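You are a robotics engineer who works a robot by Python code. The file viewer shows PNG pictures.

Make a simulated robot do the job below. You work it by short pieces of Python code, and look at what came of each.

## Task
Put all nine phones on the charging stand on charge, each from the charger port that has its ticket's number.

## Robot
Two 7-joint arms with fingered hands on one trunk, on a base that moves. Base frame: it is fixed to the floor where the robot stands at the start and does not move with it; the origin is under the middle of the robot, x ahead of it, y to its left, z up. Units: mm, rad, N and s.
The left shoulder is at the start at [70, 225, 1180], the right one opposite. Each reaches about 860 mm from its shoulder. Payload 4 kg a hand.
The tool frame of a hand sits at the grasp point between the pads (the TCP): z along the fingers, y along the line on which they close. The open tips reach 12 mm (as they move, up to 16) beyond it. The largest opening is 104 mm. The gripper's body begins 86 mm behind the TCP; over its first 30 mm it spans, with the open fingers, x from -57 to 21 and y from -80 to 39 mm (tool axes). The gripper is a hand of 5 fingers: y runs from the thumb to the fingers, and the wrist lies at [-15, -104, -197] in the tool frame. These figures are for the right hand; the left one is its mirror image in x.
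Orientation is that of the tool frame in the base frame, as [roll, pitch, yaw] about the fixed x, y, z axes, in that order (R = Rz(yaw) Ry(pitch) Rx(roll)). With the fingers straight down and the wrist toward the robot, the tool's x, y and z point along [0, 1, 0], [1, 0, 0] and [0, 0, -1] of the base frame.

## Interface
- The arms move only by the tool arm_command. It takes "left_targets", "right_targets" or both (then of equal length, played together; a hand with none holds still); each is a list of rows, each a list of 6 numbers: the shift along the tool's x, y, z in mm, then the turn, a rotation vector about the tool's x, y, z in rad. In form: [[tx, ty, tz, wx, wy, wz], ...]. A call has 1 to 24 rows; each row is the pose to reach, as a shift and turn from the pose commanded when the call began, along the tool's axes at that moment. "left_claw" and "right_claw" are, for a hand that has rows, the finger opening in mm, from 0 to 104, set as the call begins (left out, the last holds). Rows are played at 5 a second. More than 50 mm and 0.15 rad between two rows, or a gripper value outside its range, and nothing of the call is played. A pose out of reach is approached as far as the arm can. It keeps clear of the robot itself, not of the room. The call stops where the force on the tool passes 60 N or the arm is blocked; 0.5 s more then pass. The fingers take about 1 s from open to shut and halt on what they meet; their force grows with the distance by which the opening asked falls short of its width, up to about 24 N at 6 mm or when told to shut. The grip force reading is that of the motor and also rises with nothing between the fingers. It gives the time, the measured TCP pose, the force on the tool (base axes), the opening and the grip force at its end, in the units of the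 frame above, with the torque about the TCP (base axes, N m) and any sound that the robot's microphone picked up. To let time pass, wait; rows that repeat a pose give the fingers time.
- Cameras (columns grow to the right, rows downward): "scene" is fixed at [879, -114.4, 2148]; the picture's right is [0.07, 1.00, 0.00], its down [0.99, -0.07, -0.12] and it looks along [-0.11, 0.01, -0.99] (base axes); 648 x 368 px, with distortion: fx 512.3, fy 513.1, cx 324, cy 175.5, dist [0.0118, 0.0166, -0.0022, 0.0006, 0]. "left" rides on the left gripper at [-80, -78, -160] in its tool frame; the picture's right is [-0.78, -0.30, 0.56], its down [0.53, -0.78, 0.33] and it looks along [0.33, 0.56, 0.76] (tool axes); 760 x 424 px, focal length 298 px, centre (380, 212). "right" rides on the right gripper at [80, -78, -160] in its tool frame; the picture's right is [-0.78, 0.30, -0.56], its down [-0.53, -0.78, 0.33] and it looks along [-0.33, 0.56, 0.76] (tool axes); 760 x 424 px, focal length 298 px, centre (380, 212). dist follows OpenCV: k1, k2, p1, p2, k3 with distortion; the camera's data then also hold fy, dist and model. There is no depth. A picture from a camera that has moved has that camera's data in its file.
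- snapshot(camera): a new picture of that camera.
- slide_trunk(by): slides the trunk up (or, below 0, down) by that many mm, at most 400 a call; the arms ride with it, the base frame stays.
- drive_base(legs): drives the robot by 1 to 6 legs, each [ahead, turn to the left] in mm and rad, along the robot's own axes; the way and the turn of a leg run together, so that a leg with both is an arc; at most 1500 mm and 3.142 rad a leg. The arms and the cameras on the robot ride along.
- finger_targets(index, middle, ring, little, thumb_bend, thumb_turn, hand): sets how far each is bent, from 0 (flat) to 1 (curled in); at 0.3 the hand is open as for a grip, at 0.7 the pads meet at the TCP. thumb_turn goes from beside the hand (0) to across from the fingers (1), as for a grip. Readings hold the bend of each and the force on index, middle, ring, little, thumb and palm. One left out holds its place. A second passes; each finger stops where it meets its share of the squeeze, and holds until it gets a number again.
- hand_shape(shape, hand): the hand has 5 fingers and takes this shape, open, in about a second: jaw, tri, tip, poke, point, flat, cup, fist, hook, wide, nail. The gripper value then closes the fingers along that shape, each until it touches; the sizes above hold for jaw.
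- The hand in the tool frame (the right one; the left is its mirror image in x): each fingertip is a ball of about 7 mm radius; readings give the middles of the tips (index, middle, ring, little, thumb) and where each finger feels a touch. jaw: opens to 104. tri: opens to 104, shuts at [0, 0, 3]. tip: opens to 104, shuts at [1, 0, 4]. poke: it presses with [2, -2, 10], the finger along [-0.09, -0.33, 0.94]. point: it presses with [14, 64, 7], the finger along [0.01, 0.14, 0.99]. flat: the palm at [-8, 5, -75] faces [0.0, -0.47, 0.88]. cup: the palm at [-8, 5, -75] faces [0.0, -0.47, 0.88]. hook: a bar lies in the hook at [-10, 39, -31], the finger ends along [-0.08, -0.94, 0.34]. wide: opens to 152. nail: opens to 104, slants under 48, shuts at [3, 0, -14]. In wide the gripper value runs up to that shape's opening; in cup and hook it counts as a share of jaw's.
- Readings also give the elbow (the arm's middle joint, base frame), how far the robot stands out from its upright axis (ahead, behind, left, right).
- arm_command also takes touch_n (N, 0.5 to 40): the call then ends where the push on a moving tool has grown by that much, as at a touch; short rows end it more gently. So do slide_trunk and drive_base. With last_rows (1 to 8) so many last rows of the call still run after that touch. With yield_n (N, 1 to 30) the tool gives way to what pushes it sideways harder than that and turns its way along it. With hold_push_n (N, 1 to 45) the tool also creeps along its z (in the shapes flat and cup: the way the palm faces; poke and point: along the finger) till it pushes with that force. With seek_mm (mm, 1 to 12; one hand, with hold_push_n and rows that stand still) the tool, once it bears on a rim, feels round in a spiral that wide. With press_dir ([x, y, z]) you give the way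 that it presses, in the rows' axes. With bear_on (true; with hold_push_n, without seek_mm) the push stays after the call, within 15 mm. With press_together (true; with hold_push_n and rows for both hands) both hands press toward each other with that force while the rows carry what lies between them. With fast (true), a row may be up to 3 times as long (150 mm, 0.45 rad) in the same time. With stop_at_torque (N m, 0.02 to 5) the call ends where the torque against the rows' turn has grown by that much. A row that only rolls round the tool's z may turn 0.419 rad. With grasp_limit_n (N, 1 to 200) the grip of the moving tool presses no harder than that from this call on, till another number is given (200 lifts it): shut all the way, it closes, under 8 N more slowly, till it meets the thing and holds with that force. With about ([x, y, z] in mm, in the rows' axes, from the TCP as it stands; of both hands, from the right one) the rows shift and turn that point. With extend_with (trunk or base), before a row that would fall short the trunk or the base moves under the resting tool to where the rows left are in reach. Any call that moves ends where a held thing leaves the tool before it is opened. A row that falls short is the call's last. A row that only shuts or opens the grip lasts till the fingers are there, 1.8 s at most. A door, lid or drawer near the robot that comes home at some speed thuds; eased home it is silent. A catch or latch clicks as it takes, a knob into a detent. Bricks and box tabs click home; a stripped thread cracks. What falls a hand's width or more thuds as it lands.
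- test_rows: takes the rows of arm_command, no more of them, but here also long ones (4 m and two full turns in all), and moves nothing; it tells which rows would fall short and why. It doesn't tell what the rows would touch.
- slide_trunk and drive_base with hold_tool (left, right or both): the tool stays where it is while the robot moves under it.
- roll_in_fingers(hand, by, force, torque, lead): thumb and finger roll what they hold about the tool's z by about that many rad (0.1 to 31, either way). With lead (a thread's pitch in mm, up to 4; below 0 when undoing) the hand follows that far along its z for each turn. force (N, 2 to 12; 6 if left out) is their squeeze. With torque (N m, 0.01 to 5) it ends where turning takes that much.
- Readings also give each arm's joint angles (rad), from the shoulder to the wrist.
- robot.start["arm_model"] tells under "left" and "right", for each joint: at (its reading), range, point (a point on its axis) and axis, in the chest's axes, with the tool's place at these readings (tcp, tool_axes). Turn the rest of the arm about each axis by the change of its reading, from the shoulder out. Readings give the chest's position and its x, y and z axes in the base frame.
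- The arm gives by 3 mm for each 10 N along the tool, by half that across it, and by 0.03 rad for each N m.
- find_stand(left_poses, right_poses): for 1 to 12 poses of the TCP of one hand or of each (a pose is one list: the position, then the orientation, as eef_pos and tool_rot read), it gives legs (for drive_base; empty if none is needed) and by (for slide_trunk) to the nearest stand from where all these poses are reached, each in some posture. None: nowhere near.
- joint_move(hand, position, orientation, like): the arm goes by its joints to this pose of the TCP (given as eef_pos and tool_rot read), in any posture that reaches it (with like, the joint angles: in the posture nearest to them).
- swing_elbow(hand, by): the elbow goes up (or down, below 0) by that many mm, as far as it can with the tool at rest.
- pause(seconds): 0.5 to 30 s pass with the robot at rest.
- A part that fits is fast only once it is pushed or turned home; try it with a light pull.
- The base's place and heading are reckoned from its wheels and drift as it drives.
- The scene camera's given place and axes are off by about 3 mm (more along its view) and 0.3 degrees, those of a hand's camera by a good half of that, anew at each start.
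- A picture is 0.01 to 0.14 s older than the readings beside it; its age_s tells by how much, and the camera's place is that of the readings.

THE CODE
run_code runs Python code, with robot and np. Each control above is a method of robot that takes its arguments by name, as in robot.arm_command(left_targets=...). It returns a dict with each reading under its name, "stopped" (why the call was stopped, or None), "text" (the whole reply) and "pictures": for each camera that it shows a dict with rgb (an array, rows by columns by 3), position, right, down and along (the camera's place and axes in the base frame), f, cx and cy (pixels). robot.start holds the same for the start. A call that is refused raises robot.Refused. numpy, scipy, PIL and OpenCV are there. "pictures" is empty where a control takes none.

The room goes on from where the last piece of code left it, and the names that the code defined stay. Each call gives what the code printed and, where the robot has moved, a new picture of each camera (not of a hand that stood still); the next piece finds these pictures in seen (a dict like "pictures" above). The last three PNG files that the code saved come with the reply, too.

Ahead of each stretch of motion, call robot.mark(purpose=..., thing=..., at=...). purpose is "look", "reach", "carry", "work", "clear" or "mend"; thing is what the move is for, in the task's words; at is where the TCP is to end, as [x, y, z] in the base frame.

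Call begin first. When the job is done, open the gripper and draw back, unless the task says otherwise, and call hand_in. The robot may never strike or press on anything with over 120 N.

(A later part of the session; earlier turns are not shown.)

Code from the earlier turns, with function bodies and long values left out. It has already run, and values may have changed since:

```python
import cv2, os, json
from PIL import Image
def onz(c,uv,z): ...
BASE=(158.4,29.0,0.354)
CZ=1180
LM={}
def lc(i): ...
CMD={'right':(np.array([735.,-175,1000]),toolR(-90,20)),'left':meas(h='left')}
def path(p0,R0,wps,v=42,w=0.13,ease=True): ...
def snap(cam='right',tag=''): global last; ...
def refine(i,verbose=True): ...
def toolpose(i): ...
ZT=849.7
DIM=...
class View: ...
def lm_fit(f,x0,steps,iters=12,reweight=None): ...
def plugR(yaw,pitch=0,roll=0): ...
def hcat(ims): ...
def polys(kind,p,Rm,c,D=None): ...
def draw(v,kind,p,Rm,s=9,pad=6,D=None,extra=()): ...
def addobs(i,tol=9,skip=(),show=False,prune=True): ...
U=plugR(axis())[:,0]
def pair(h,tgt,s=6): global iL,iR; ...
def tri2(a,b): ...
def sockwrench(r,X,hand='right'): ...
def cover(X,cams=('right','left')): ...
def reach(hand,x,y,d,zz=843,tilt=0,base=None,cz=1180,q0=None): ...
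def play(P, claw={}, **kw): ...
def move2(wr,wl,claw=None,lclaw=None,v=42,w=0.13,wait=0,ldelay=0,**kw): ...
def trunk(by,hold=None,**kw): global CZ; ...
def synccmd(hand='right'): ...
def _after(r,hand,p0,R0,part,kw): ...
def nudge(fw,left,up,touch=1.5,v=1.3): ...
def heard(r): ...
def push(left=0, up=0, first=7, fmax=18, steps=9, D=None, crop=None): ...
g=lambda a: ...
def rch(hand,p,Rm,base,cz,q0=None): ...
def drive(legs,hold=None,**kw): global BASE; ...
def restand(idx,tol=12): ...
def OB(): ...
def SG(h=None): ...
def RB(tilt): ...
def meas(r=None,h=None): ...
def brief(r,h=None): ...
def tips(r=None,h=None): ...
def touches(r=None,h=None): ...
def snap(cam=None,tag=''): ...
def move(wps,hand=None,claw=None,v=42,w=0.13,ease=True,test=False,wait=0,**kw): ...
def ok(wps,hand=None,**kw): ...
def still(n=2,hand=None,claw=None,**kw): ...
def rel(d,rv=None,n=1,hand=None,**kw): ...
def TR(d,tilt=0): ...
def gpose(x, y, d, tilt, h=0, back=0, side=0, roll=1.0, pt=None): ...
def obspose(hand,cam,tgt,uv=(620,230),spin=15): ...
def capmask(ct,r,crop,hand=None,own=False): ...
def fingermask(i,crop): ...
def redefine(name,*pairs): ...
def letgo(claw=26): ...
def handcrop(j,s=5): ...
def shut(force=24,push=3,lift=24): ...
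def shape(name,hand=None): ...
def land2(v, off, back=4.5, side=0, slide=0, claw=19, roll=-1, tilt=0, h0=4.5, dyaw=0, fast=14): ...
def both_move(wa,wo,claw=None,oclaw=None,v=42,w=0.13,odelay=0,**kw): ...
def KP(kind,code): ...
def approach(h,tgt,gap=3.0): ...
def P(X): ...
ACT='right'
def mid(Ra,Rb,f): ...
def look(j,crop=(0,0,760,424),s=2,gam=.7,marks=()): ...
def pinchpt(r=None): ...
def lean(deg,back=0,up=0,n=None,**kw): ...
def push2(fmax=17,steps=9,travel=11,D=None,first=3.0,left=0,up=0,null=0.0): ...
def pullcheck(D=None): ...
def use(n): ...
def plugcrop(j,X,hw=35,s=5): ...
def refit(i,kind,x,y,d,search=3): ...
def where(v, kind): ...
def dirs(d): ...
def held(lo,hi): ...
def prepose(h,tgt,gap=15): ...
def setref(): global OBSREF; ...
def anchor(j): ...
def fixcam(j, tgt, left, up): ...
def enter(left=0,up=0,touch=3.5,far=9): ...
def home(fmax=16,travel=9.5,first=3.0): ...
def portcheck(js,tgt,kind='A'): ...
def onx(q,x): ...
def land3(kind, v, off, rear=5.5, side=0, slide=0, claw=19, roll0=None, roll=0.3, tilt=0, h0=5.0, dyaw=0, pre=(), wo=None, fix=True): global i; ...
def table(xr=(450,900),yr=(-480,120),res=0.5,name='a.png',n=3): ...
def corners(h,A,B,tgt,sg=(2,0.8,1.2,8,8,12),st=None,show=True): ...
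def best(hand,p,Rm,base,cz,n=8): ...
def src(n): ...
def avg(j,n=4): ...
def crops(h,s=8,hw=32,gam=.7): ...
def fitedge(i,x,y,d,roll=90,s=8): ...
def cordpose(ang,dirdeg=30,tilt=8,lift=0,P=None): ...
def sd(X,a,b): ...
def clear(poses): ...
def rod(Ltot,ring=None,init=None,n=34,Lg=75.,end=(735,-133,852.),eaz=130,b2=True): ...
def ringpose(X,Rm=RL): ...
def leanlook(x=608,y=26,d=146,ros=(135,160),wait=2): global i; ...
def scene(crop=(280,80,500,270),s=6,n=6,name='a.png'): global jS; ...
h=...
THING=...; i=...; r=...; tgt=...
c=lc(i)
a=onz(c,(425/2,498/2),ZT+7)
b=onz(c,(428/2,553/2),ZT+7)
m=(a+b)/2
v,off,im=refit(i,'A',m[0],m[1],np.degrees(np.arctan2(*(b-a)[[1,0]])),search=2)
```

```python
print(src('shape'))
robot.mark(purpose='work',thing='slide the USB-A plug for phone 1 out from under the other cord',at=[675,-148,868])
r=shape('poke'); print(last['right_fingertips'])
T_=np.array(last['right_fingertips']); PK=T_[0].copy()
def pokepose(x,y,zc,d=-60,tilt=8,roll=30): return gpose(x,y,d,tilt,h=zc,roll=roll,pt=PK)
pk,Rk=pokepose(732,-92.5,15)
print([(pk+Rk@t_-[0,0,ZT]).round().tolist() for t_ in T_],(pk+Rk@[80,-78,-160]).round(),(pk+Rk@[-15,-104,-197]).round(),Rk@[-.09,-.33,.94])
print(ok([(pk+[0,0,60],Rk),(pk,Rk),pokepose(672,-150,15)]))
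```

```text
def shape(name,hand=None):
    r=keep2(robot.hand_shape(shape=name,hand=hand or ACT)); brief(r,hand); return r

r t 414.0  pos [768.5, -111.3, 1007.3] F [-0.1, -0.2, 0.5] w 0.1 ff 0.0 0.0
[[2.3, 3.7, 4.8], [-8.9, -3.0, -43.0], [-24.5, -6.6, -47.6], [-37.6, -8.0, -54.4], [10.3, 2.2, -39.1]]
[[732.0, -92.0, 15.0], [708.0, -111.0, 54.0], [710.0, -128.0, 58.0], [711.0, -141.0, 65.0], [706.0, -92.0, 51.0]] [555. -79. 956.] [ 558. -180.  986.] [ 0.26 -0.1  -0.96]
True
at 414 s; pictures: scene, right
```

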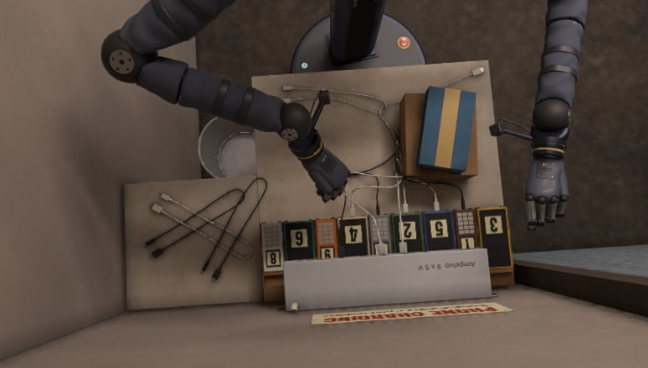

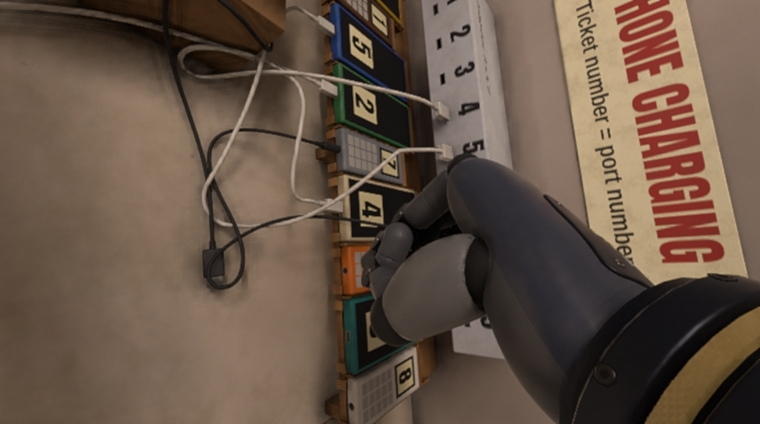

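```python
pk,Rk=pokepose(732.5,-93,15); pk[:2]-=off[:2]
w=[(pk+[-12,0,75],mid(CMD[ACT][1],Rk,.8)),(pk+[-4,0,18],Rk)]
if ok(w):
    r=move(w,v=34); i=snap(); addobs(i); refine(i); avg(i,3); pv,Rv=toolpose(i); print('tip',pv+Rv@np.array(last['right_fingertips'][0]),'off',pv-CMD[ACT][0])
    im=look(i,(300,200,460,340),6,gam=.6,marks=[pv+Rv@PK,np.array([732.5,-93,857.3])])
    for n,q in polys('A',np.r_[v[:2],ZT+3.8],plugR(v[2]),lc(i)):
        if n in('bs','b'): cv2.polylines(im,[((q-[300,200]+.5)*6).round().astype(np.int32)],True,(0,255,0),1)
    Image.fromarray(im).save('s.png'); scene((290,130,400,230),10)
```

```text
r t 416.7  pos [725.5, -99.4, 882.3] F [0.0, 0.5, -0.3] w 0.1 ff 0.0 0.0
pic 504 ['p3', 'p6'] shift [0.6 2.8 1.3] rot [1.5 0.5 0.3] rms 0.1
diff 3.37
tip [726.56 -95.79 880.25] off [ 0.38  0.6  -2.83]
at 417 s; pictures: scene, right, s.png, a.png
```

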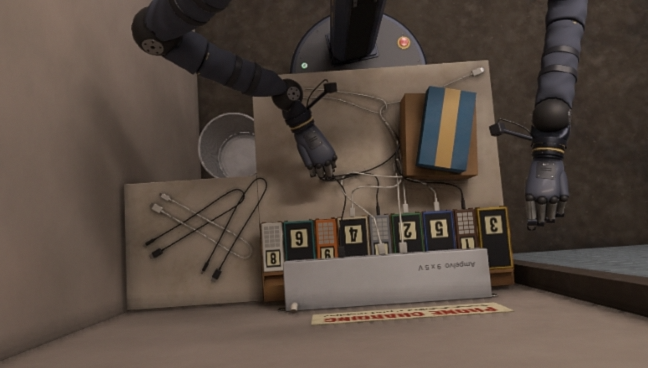

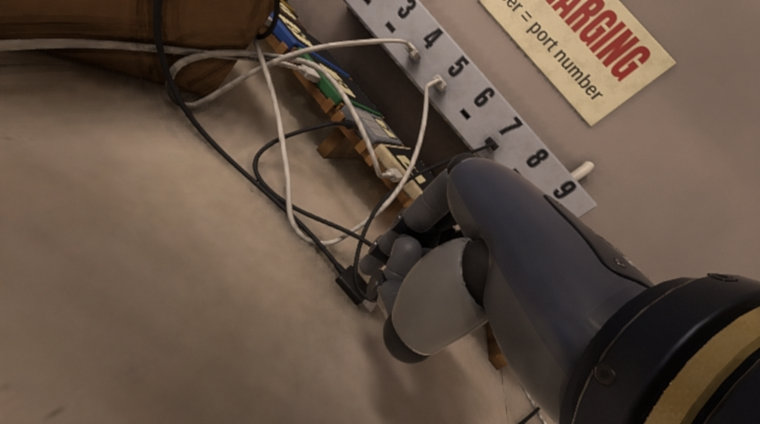

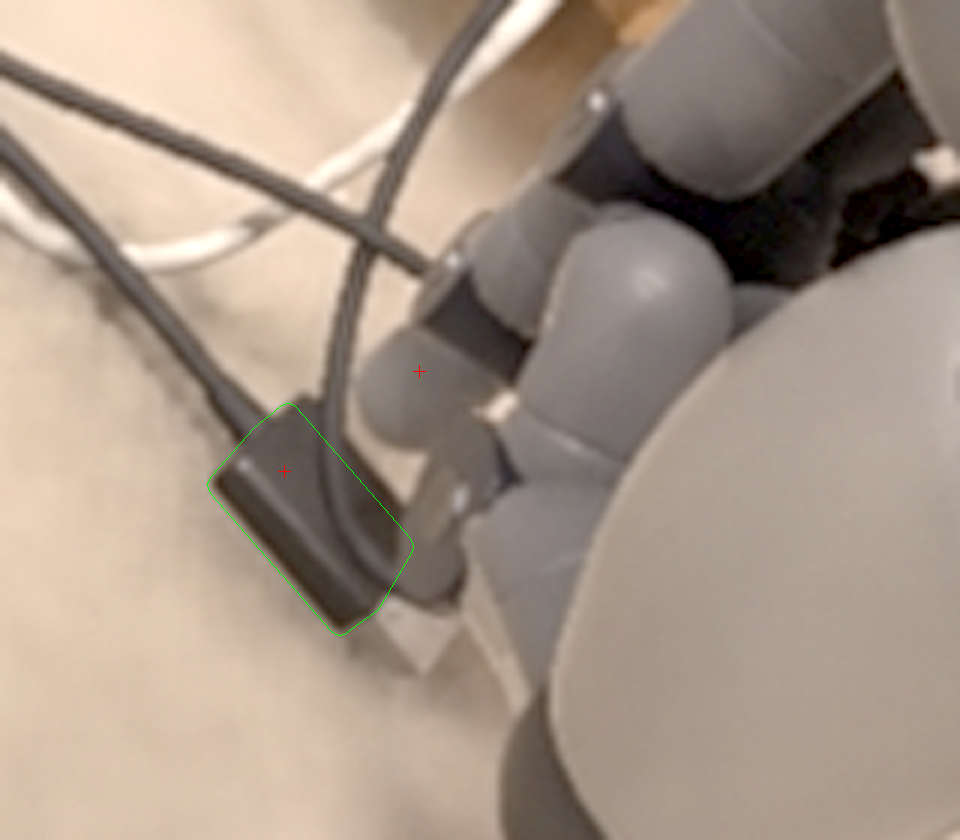

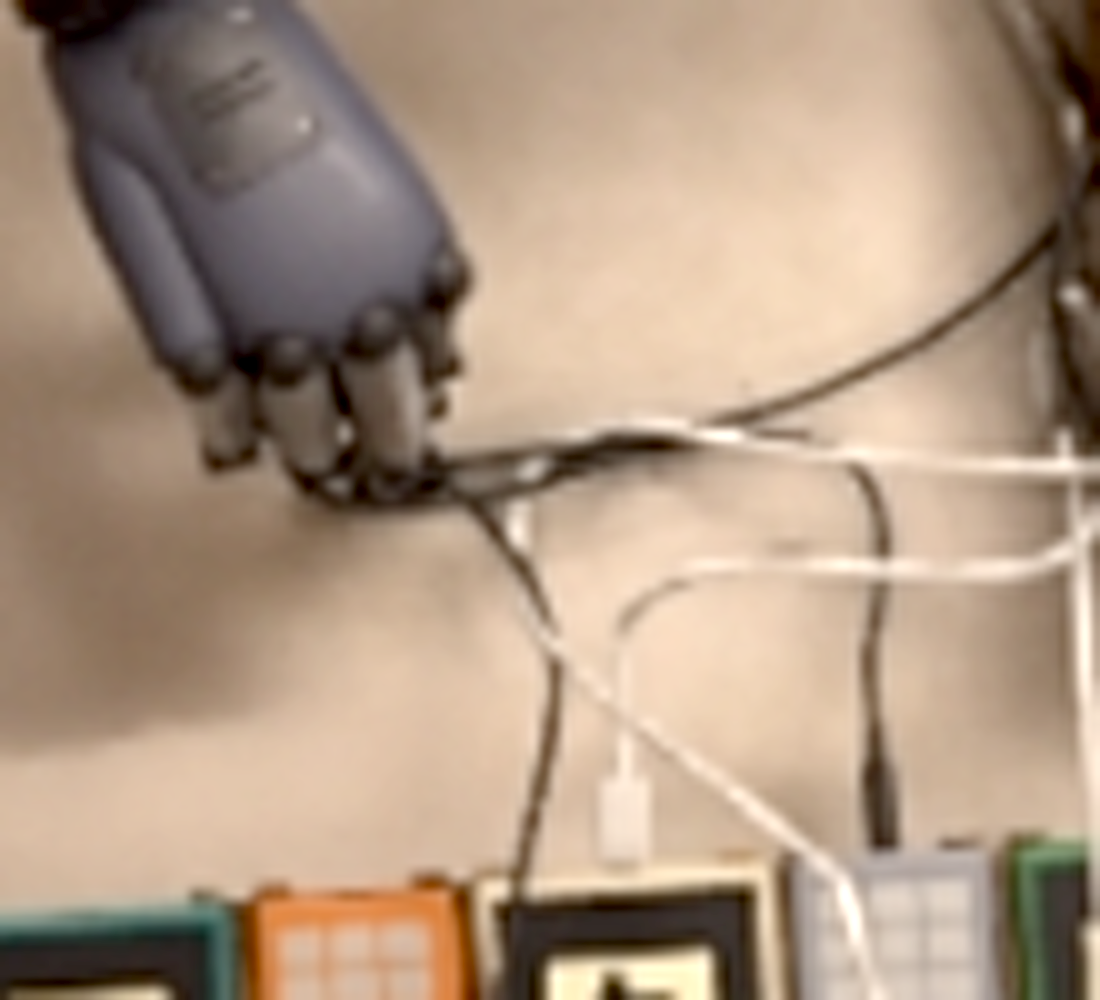

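```python
p0,R0=CMD[ACT]
r=move([(p0+[6,3.3,-8],R0),(p0+[6.5,3.5,-22],R0)],v=4.5,ease=False,touch_n=2.0); touches()
t_=last.get('right_touch'); pm,Rm=meas(); zc=(pm+Rm@np.array(last['right_fingertips'][0]))[2]-ZT; print('tip height',zc)
if r['stopped'] and 13<zc<19:
    p0,R0=CMD[ACT]; dn=(R0.T@[0,0,-1.]).round(4).tolist()
    P_=[(p0,R0)]+path(p0,R0,[(p0+[-20,-6,0],R0),(p0+[-42,-28,0],R0),(p0+[-58,-58,0],R0)],v=9)
    r=play({ACT:P_},hold_push_n=3,press_dir=dn); touches()
i=snap(); addobs(i); refine(i); avg(i,3); Image.fromarray(look(i,(180,60,480,360),3.5 if False else 3,gam=.6)).save('s.png')
```

```text
r t 418.4 stopped in row 6 touch pos [731.4, -94.4, 869.3] F [0.1, 0.8, 1.9] w 0.1 ff 0.0 0.0
touch None
tip height 16.947831482563174
r t 421.4  pos [672.6, -151.9, 857.7] F [-1.4, 1.4, 2.5] w 0.1 ff 1.7 0.0
touch [(0, [3.7, -0.2, 7.7], [675, -148, 851])]
pic 513 ['p6', 'p8', 'p9'] shift [ 1.   2.3 -0.3] rot [-0.5 -0.   0.4] rms 0.04
diff 9.88
at 421 s; pictures: scene, right, s.png
```

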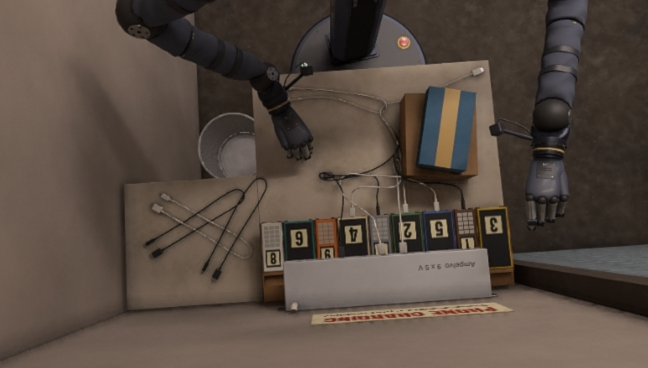

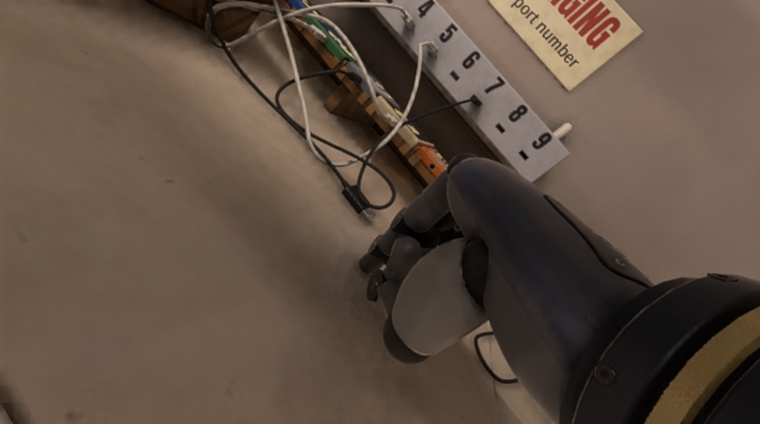

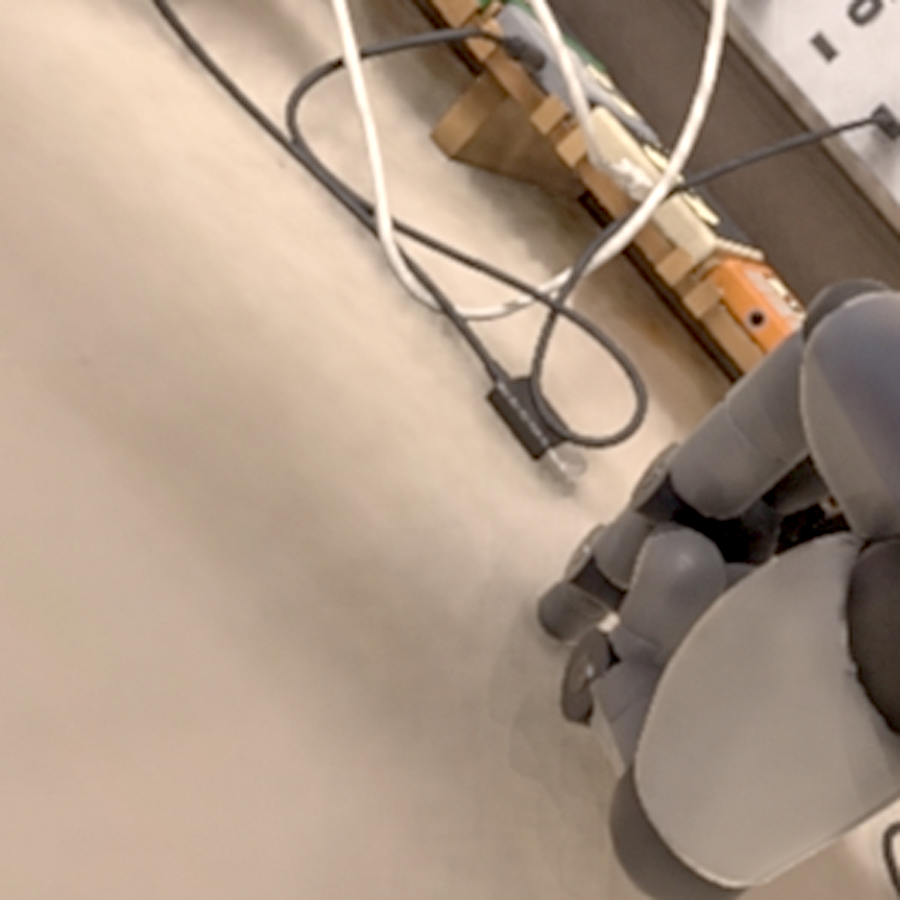

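```python
avg(i,6)
v,off,im=refit(i,'A',735,-99,-87,search=4)
Image.fromarray(hcat([look(i,(330,165,400,235),10,gam=.5),im])).save('s.png'); table(xr=(690,800),yr=(-160,-20),res=.15,n=8)
```

```text
diff 1.44
plug [ 736.83 -103.13  -90.58] off [ 0.31  1.17 -0.1 ]
at 421 s; pictures: s.png, a.png
```

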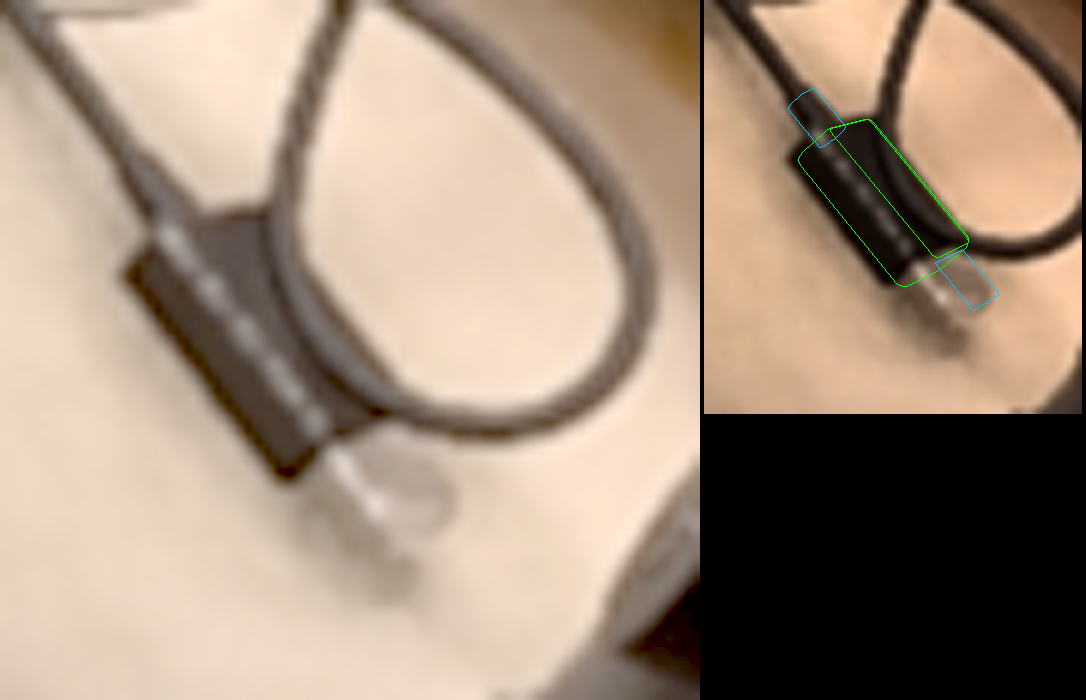

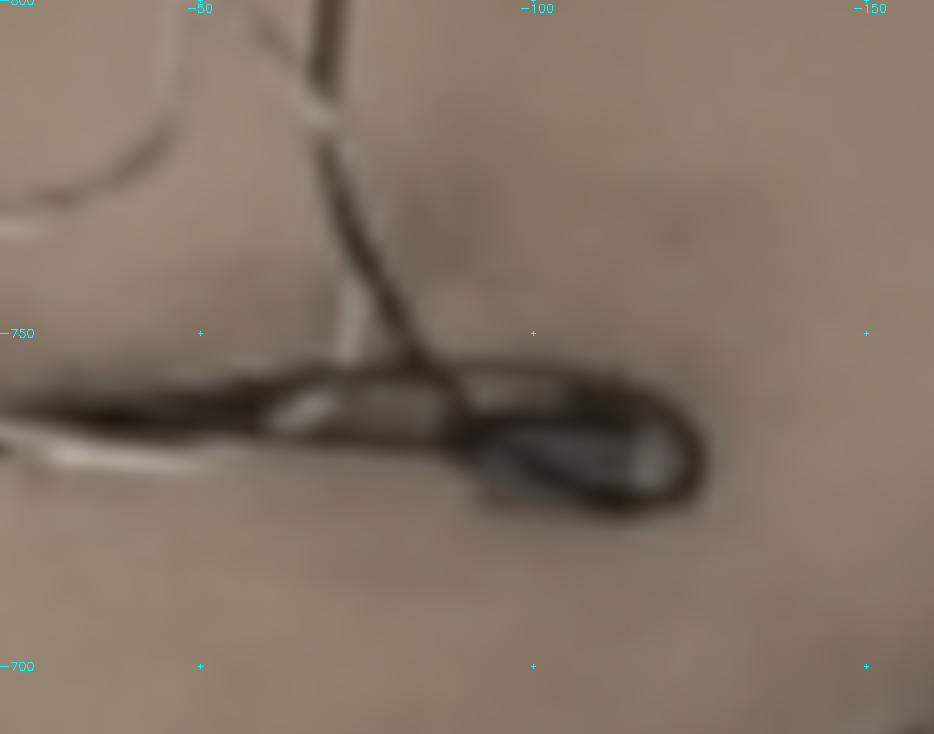

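```python
robot.mark(purpose='mend',thing='slide the USB-A plug for phone 1 out from under the other cord',at=[675,-148,868])
pk,Rk=pokepose(728,-95.5,15); pk[:2]-=np.array([0.4,0.8]); p0,R0=CMD[ACT]
r=move([(p0+[6,8,14],Rk),(pk+[-14,-8,14],Rk),(pk+[-1,0,7.5],Rk)],v=22)
i=snap(); addobs(i); refine(i); avg(i,4); pv,Rv=toolpose(i); tp=pv+Rv@np.array(last['right_fingertips'][0]); print('tip',tp,'off',pv-CMD[ACT][0])
im=look(i,(320,240,400,320),10,gam=.55,marks=[tp,np.r_[tp[:2],857.3]])
for n,q in polys('A',np.array([732.3,-103.6,ZT+3.8]),plugR(-90),lc(i)):
    if n in('bs','b'): cv2.polylines(im,[((q-[320,240]+.5)*10).round().astype(np.int32)],True,(0,255,0),1)
Image.fromarray(im).save('s.png')
```

```text
r t 422.8  pos [723.3, -100.4, 874.4] F [0.3, 0.3, -0.3] w 0.1 ff 0.0 0.0
pic 529 ['p3', 'p6'] shift [1.  1.2 0.9] rot [-0.   1.   0.7] rms 0.14
diff 0.93
tip [723.63 -96.05 871.69] off [ 0.71  1.84 -0.45]
at 423 s; pictures: scene, right, s.png
```

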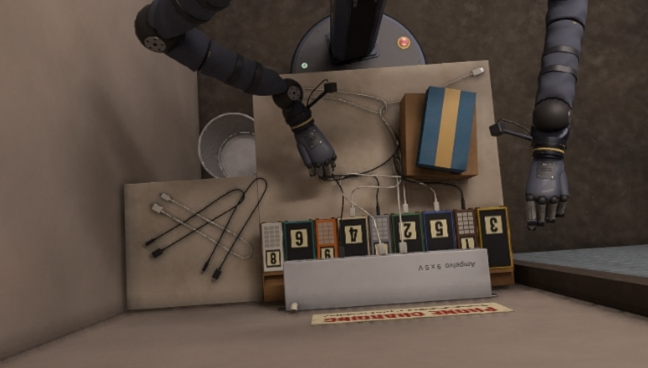

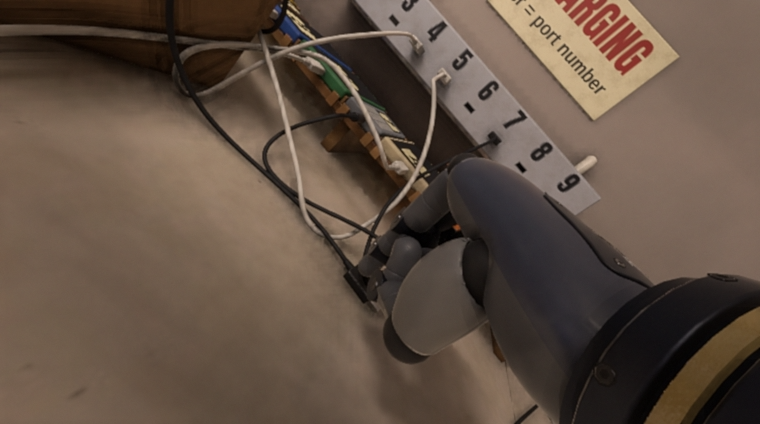

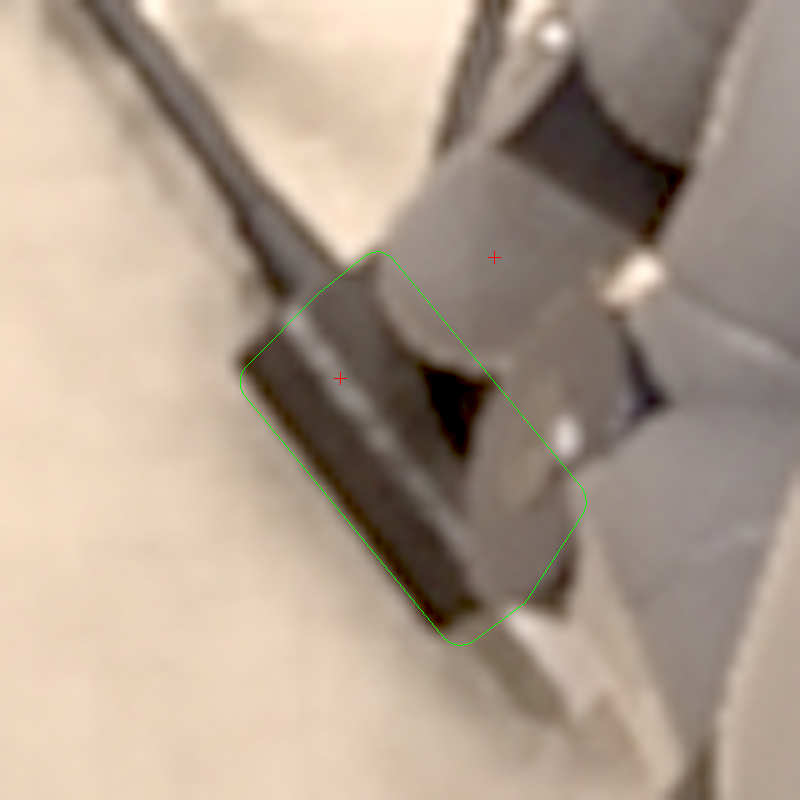

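```python
p0,R0=CMD[ACT]
r=move([(p0+[3.2,1,-3.5],R0),(p0+[3.5,1,-12],R0)],v=3,ease=False,touch_n=2.0); touches()
pm,Rm=meas(); tp=pm+Rm@np.array(last['right_fingertips'][0]); print('tip',tp,tp[2]-ZT)
if r['stopped'] and 12.5<tp[2]-ZT<17:
    p0,R0=CMD[ACT]; dn=(R0.T@[0,0,-1.]).round(4).tolist()
    P_=[(p0+np.array(d_,float),R0) for d_ in ((0,0,0),(0,0,0),(-1.5,-.5,0),(-4,-1.5,0),(-8,-3,0),(-13,-5,0))]
    r=play({ACT:P_},hold_push_n=3.5,press_dir=dn); touches()
i=snap(); addobs(i); refine(i); avg(i,3); Image.fromarray(look(i,(300,215,400,325),8,gam=.55)).save('s.png')
```

```text
r t 424.4 stopped in row 5 touch pos [727.3, -100.8, 866.8] F [-1.0, 0.1, 1.4] w 0.1 ff 0.0 0.0
touch None
tip [728.81 -98.39 863.49] 13.789585326060319
r t 426.1  pos [713.4, -105.5, 864.6] F [0.0, 0.0, 0.5] w 0.1 ff 0.0 0.0
touch None
pic 533 ['p3', 'p6', 'p8'] shift [0.6 3.2 0.3] rot [ 1.1 -0.4 -0.2] rms 0.09
diff 1.2
at 426 s; pictures: scene, right, s.png
```

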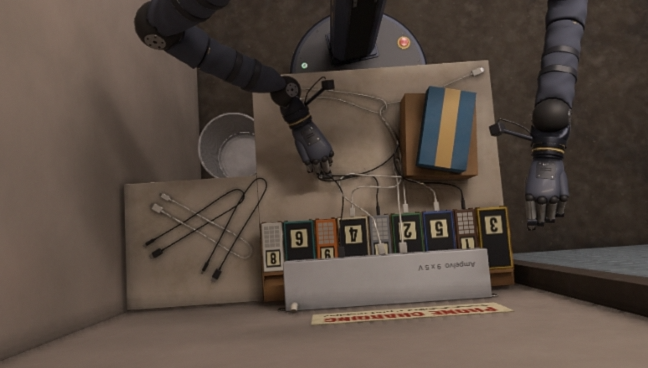

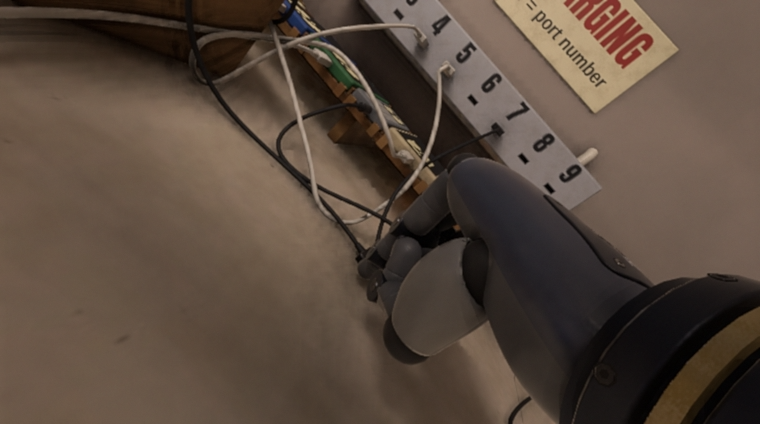

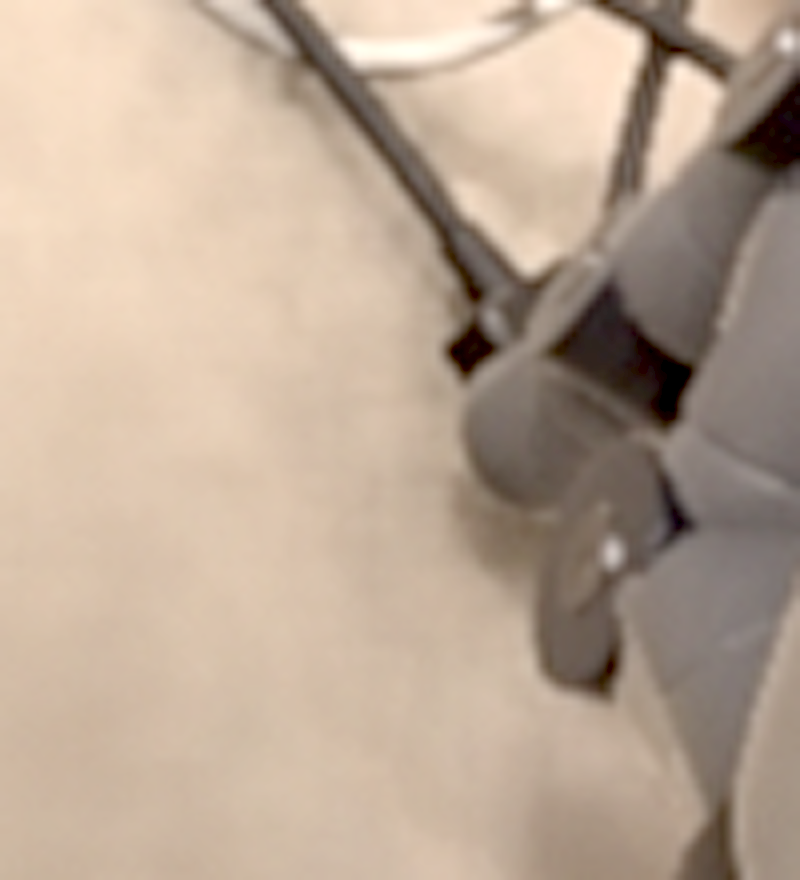

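```python
c=lc(i); q=lambda x,y:np.array([300+(x+.5)/8-.5,215+(y+.5)/8-.5])
print(onz(c,q(447,350),ZT+.5),onz(c,q(490,315),ZT+7.3),onz(c,q(462,238),ZT+3.8),onz(c,q(565,258),ZT+7.3))
pv,Rv=toolpose(i); print('tip',pv+Rv@np.array(last['right_fingertips'][0]),pv-CMD[ACT][0])
table(xr=(690,800),yr=(-160,-20),res=.15,n=8)
```

```text
[727.73 -92.59 850.2 ] [725.05 -92.49 857.  ] [737.19 -85.94 853.5 ] [743.85 -93.51 857.  ]
tip [ 711.36 -101.36  861.96] [-0.1   1.86  0.14]
at 426 s; pictures: a.png
```

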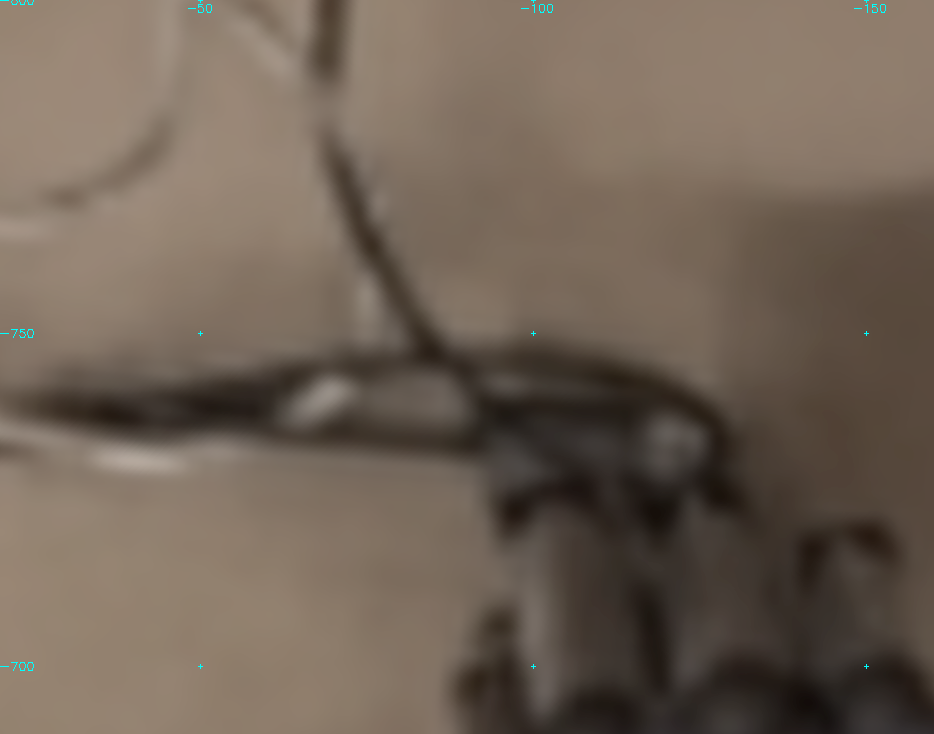

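```python
p0,R0=CMD[ACT]; tp=pv+Rv@np.array(last['right_fingertips'][0]); at=lambda x,y,z_:(p0+np.array([x,y,z_])-tp,R0)
w=[at(714,-88,866),at(728,-79.5,866.5),at(747.5,-79.5,866)]
if ok(w+[at(747.5,-79.5,850),at(660,-112,857)]):
    r=move(w,v=14); r=move([at(747.5,-79.5,850)],v=3.5,ease=False,touch_n=2.0); touches()
    i=snap(); addobs(i); refine(i); avg(i,3); pv,Rv=toolpose(i); tq=pv+Rv@np.array(last['right_fingertips'][0]); print('tip',tq)
    Image.fromarray(look(i,(270,190,400,340),6,gam=.55,marks=[tq])).save('s.png')
```

```text
r t 427.6  pos [749.0, -83.6, 869.8] F [-0.3, 0.3, 0.4] w 0.1 ff 0.0 0.1
r t 429.1 stopped in row 5 touch pos [751.3, -81.7, 858.6] F [-0.3, -0.5, 0.7] w 0.1 ff 1.1 0.0
touch [(0, [3.2, -2.5, 8.4], [752, -79, 850])]
pic 544 ['p6', 'p8'] shift [ 1.3  1.5 -0. ] rot [-0.5  0.4  0.3] rms 0.03
diff 1.9
tip [751.76 -78.67 855.01]
at 429 s; pictures: scene, right, s.png
```

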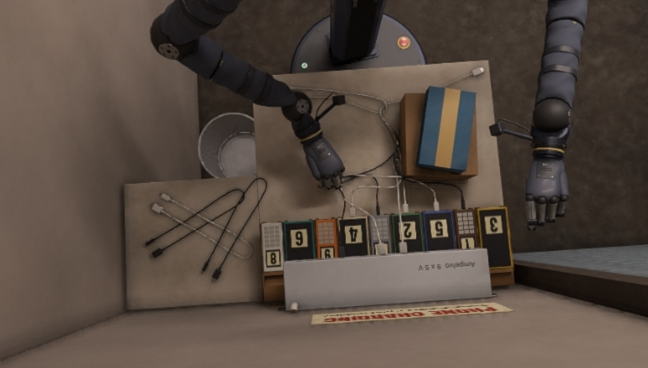

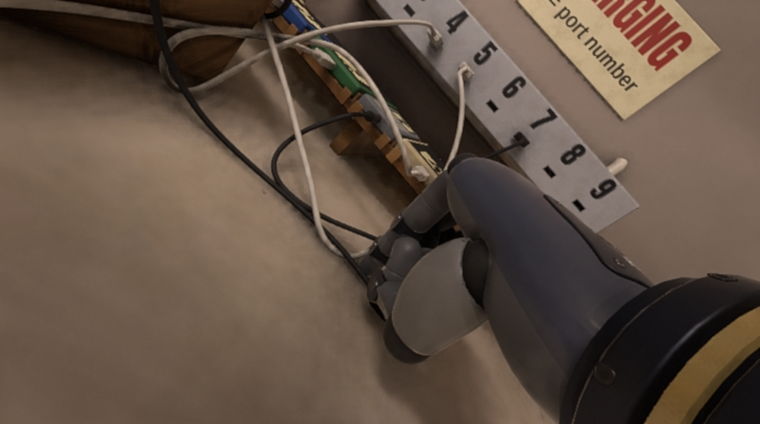

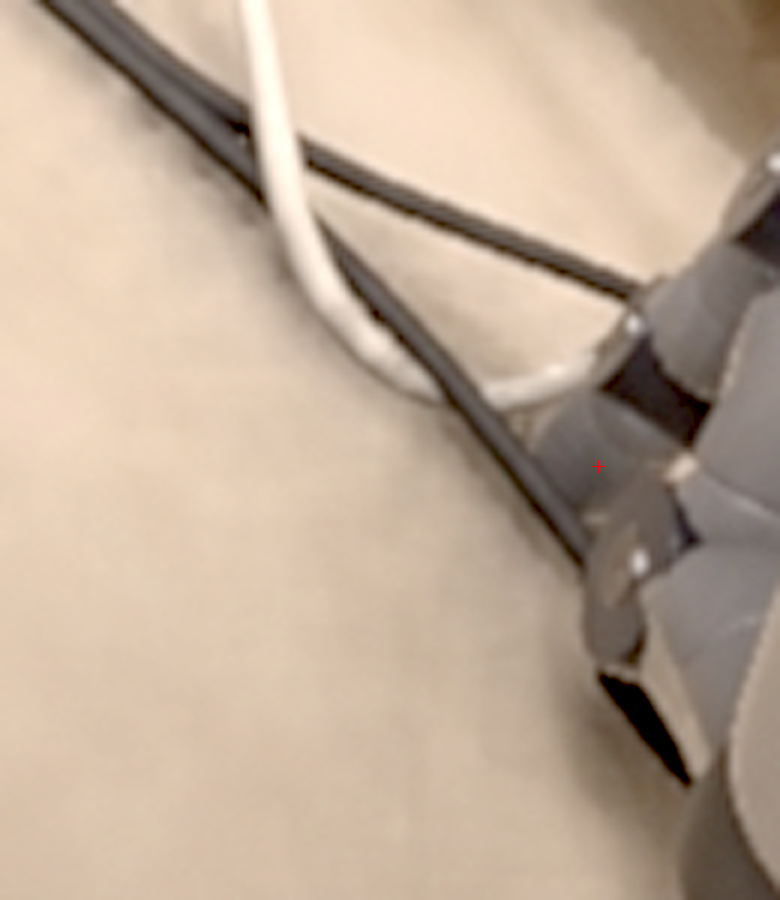

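```python
p0,R0=CMD[ACT]; tp=tq.copy(); zz=tp[2]+1.0
w=[at(735,-81,zz),at(712,-87,zz),at(685,-100,zz),at(660,-120,zz)]
r=move(w,v=11); touches()
i=snap(); addobs(i); refine(i); avg(i,3); pv,Rv=toolpose(i); tq=pv+Rv@np.array(last['right_fingertips'][0]); print('tip',tq)
Image.fromarray(look(i,(240,110,460,350),4,gam=.55)).save('s.png'); table(xr=(620,800),yr=(-200,40),res=.25,n=5)
```

```text
r t 431.7  pos [658.2, -125.9, 861.2] F [1.0, 0.3, 0.1] w 0.1 ff 0.0 0.1
touch None
pic 547 ['p3', 'p6', 'p8'] shift [0.7 2.4 0.3] rot [0.1 0.4 0.4] rms 0.06
diff 2.27
tip [ 658.4  -120.98  856.69]
at 432 s; pictures: scene, right, s.png, a.png
```

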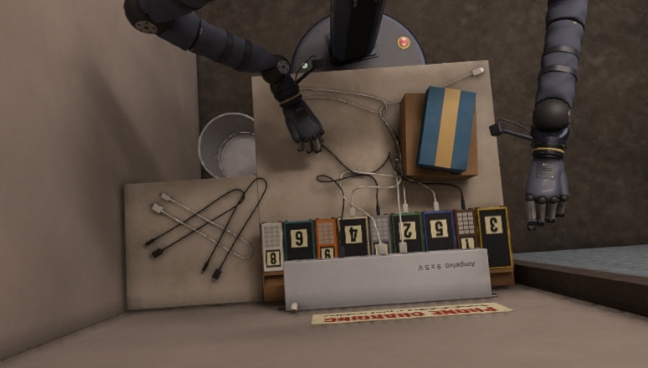

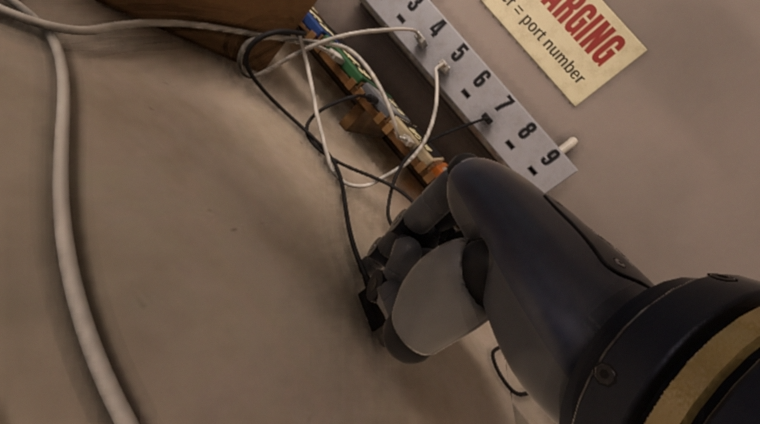

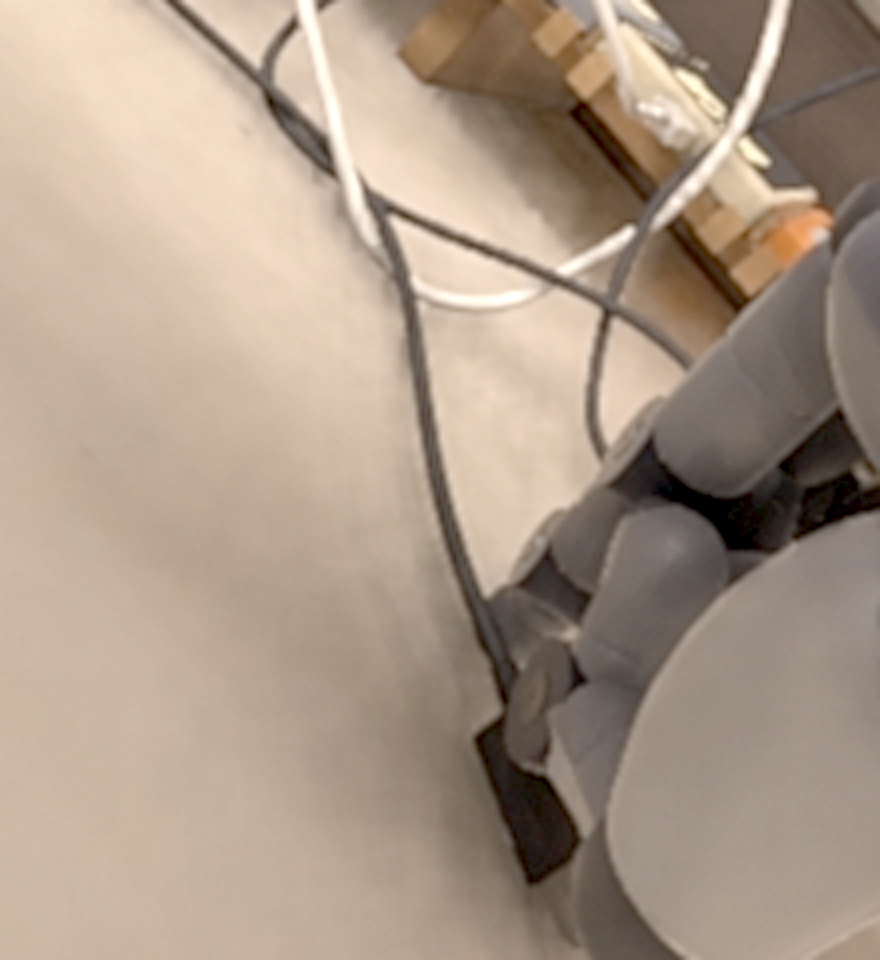

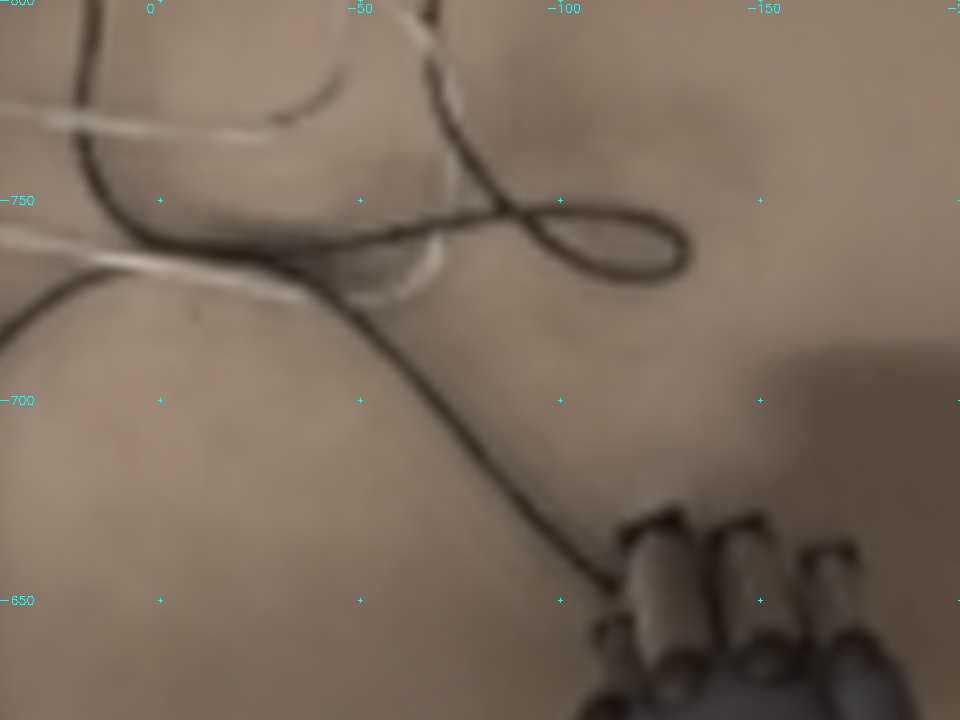

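```python
c=lc(i); q=lambda x,y:np.array([240+(x+.5)/4-.5,110+(y+.5)/4-.5])
a=onz(c,q(476,737),ZT+.5); b=onz(c,q(532,882),ZT+.5); d=np.degrees(np.arctan2(*(b-a)[[1,0]])); dv,lv=dirs(d); m=(a+b)/2+7.8*lv; print(a,b,d,m)
for tl in (26,30,34):
    pg,Rg=gpose(m[0],m[1],d,tl,back=2); print(tl,rch('right',pg,Rg,BASE,CZ,np.array(last['right_joint angles'])),(pg+Rg@[80,-78,-160]).round(),(pg+Rg@[-15,-104,-197]).round())
pg,Rg=gpose(m[0],m[1],d,30,back=2); p0,R0=CMD[ACT]
robot.mark(purpose='reach',thing=THING,at=pg.round().tolist())
w=[(p0+[2,0,22],R0),(pg+[5,0,72],Rg)]
if ok(w+[(pg,Rg)]):
    r=move(w,v=30); r=shape('nail')
    i=snap(); addobs(i); refine(i); avg(i,3); v,off,im=refit(i,'A',m[0],m[1],d,search=6); Image.fromarray(im).save('s.png')
```

```text
[ 639.22 -127.63  850.2 ] [ 627.03 -146.17  850.2 ] -123.34905406863453 [ 639.64 -141.19  850.2 ]
26 e0 j4=1.9 m0.23(j6) ely-234 [650.  18. 953.] [ 589.  -25. 1027.]
30 e0 j4=1.8 m0.26(j6) ely-201 [653.  23. 943.] [ 596.  -15. 1022.]
34 e0 j4=1.8 m0.18(j6) ely-203 [657.  28. 933.] [ 602.   -5. 1016.]
r t 434.8  pos [643.8, -144.0, 919.7] F [0.2, -0.2, -0.6] w 0.1 ff 0.0 0.0
r t 435.7  pos [643.5, -144.0, 920.0] F [0.4, -0.2, 0.9] w 97.3 ff 0.0 0.0
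pic 555 ['s8', 's6'] shift [ 1.6  1.8 -0.3] rot [-0.1 -0.1 -0.2] rms 0.07
diff 5.44
plug [ 637.5  -142.48 -124.14] off [1.03 1.46 0.38]
at 436 s; pictures: scene, right, s.png
```

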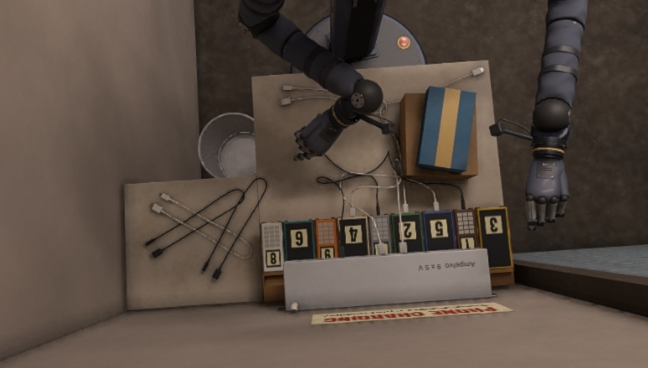

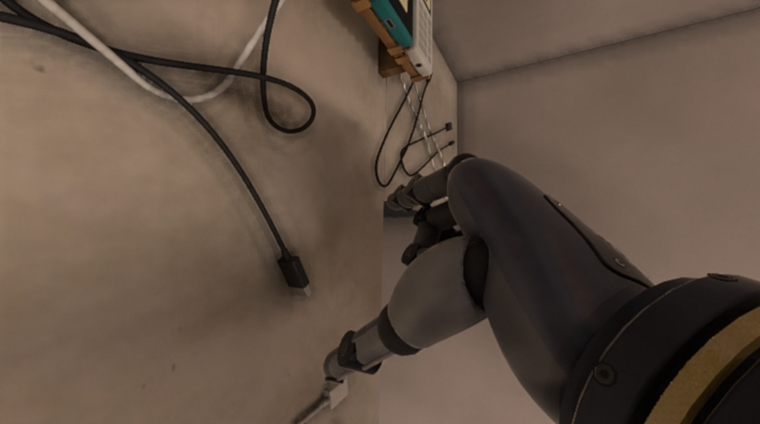

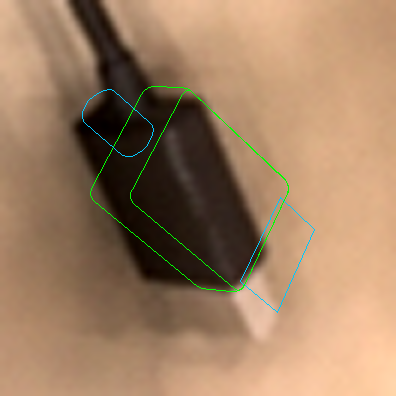

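```python
def fitroll(i,kind,x,y,d,roll=90,s=7,sg=(6,6,15,25)):
    c=lc(i); D=DIM[kind]
    def pose(u):
        a=np.radians(u[3]); return np.array([u[0],u[1],ZT+D['W']/2*abs(np.sin(a))+D['H']/2*abs(np.cos(a))]),plugR(u[2],0,u[3])
    u=np.array([x,y,d,roll],float); u0=u.copy()
    for sig in (1.6,1.0):
        w_=View(i,c,kind,*pose(u),sig=sig); f=lambda u:np.r_[w_.res(kind,*pose(u)).ravel()/14,(u-u0)/sg]
        u,cost=lm_fit(f,u,[.3,.3,1.5,2.5],iters=8)
    print('fit',u,round(cost)); return u,draw(w_,kind,*pose(u),s=s)
avg(i,6); ims=[look(i,(255,225,330,310),7,gam=.5)]
for ro in (-30,-55,-90):
    u,im=fitroll(i,'A',638,-142,-140,ro); ims.append(im)
Image.fromarray(hcat(ims)).save('s.png'); table(xr=(590,720),yr=(-200,-60),res=.15,n=6)
```

```text
diff 2.0
fit [ 640.17 -139.32 -148.26  -46.68] 433
fit [ 640.13 -139.7  -149.59  -45.56] 380
fit [ 638.55 -142.53 -143.55  -86.67] 1069
at 436 s; pictures: s.png, a.png
```

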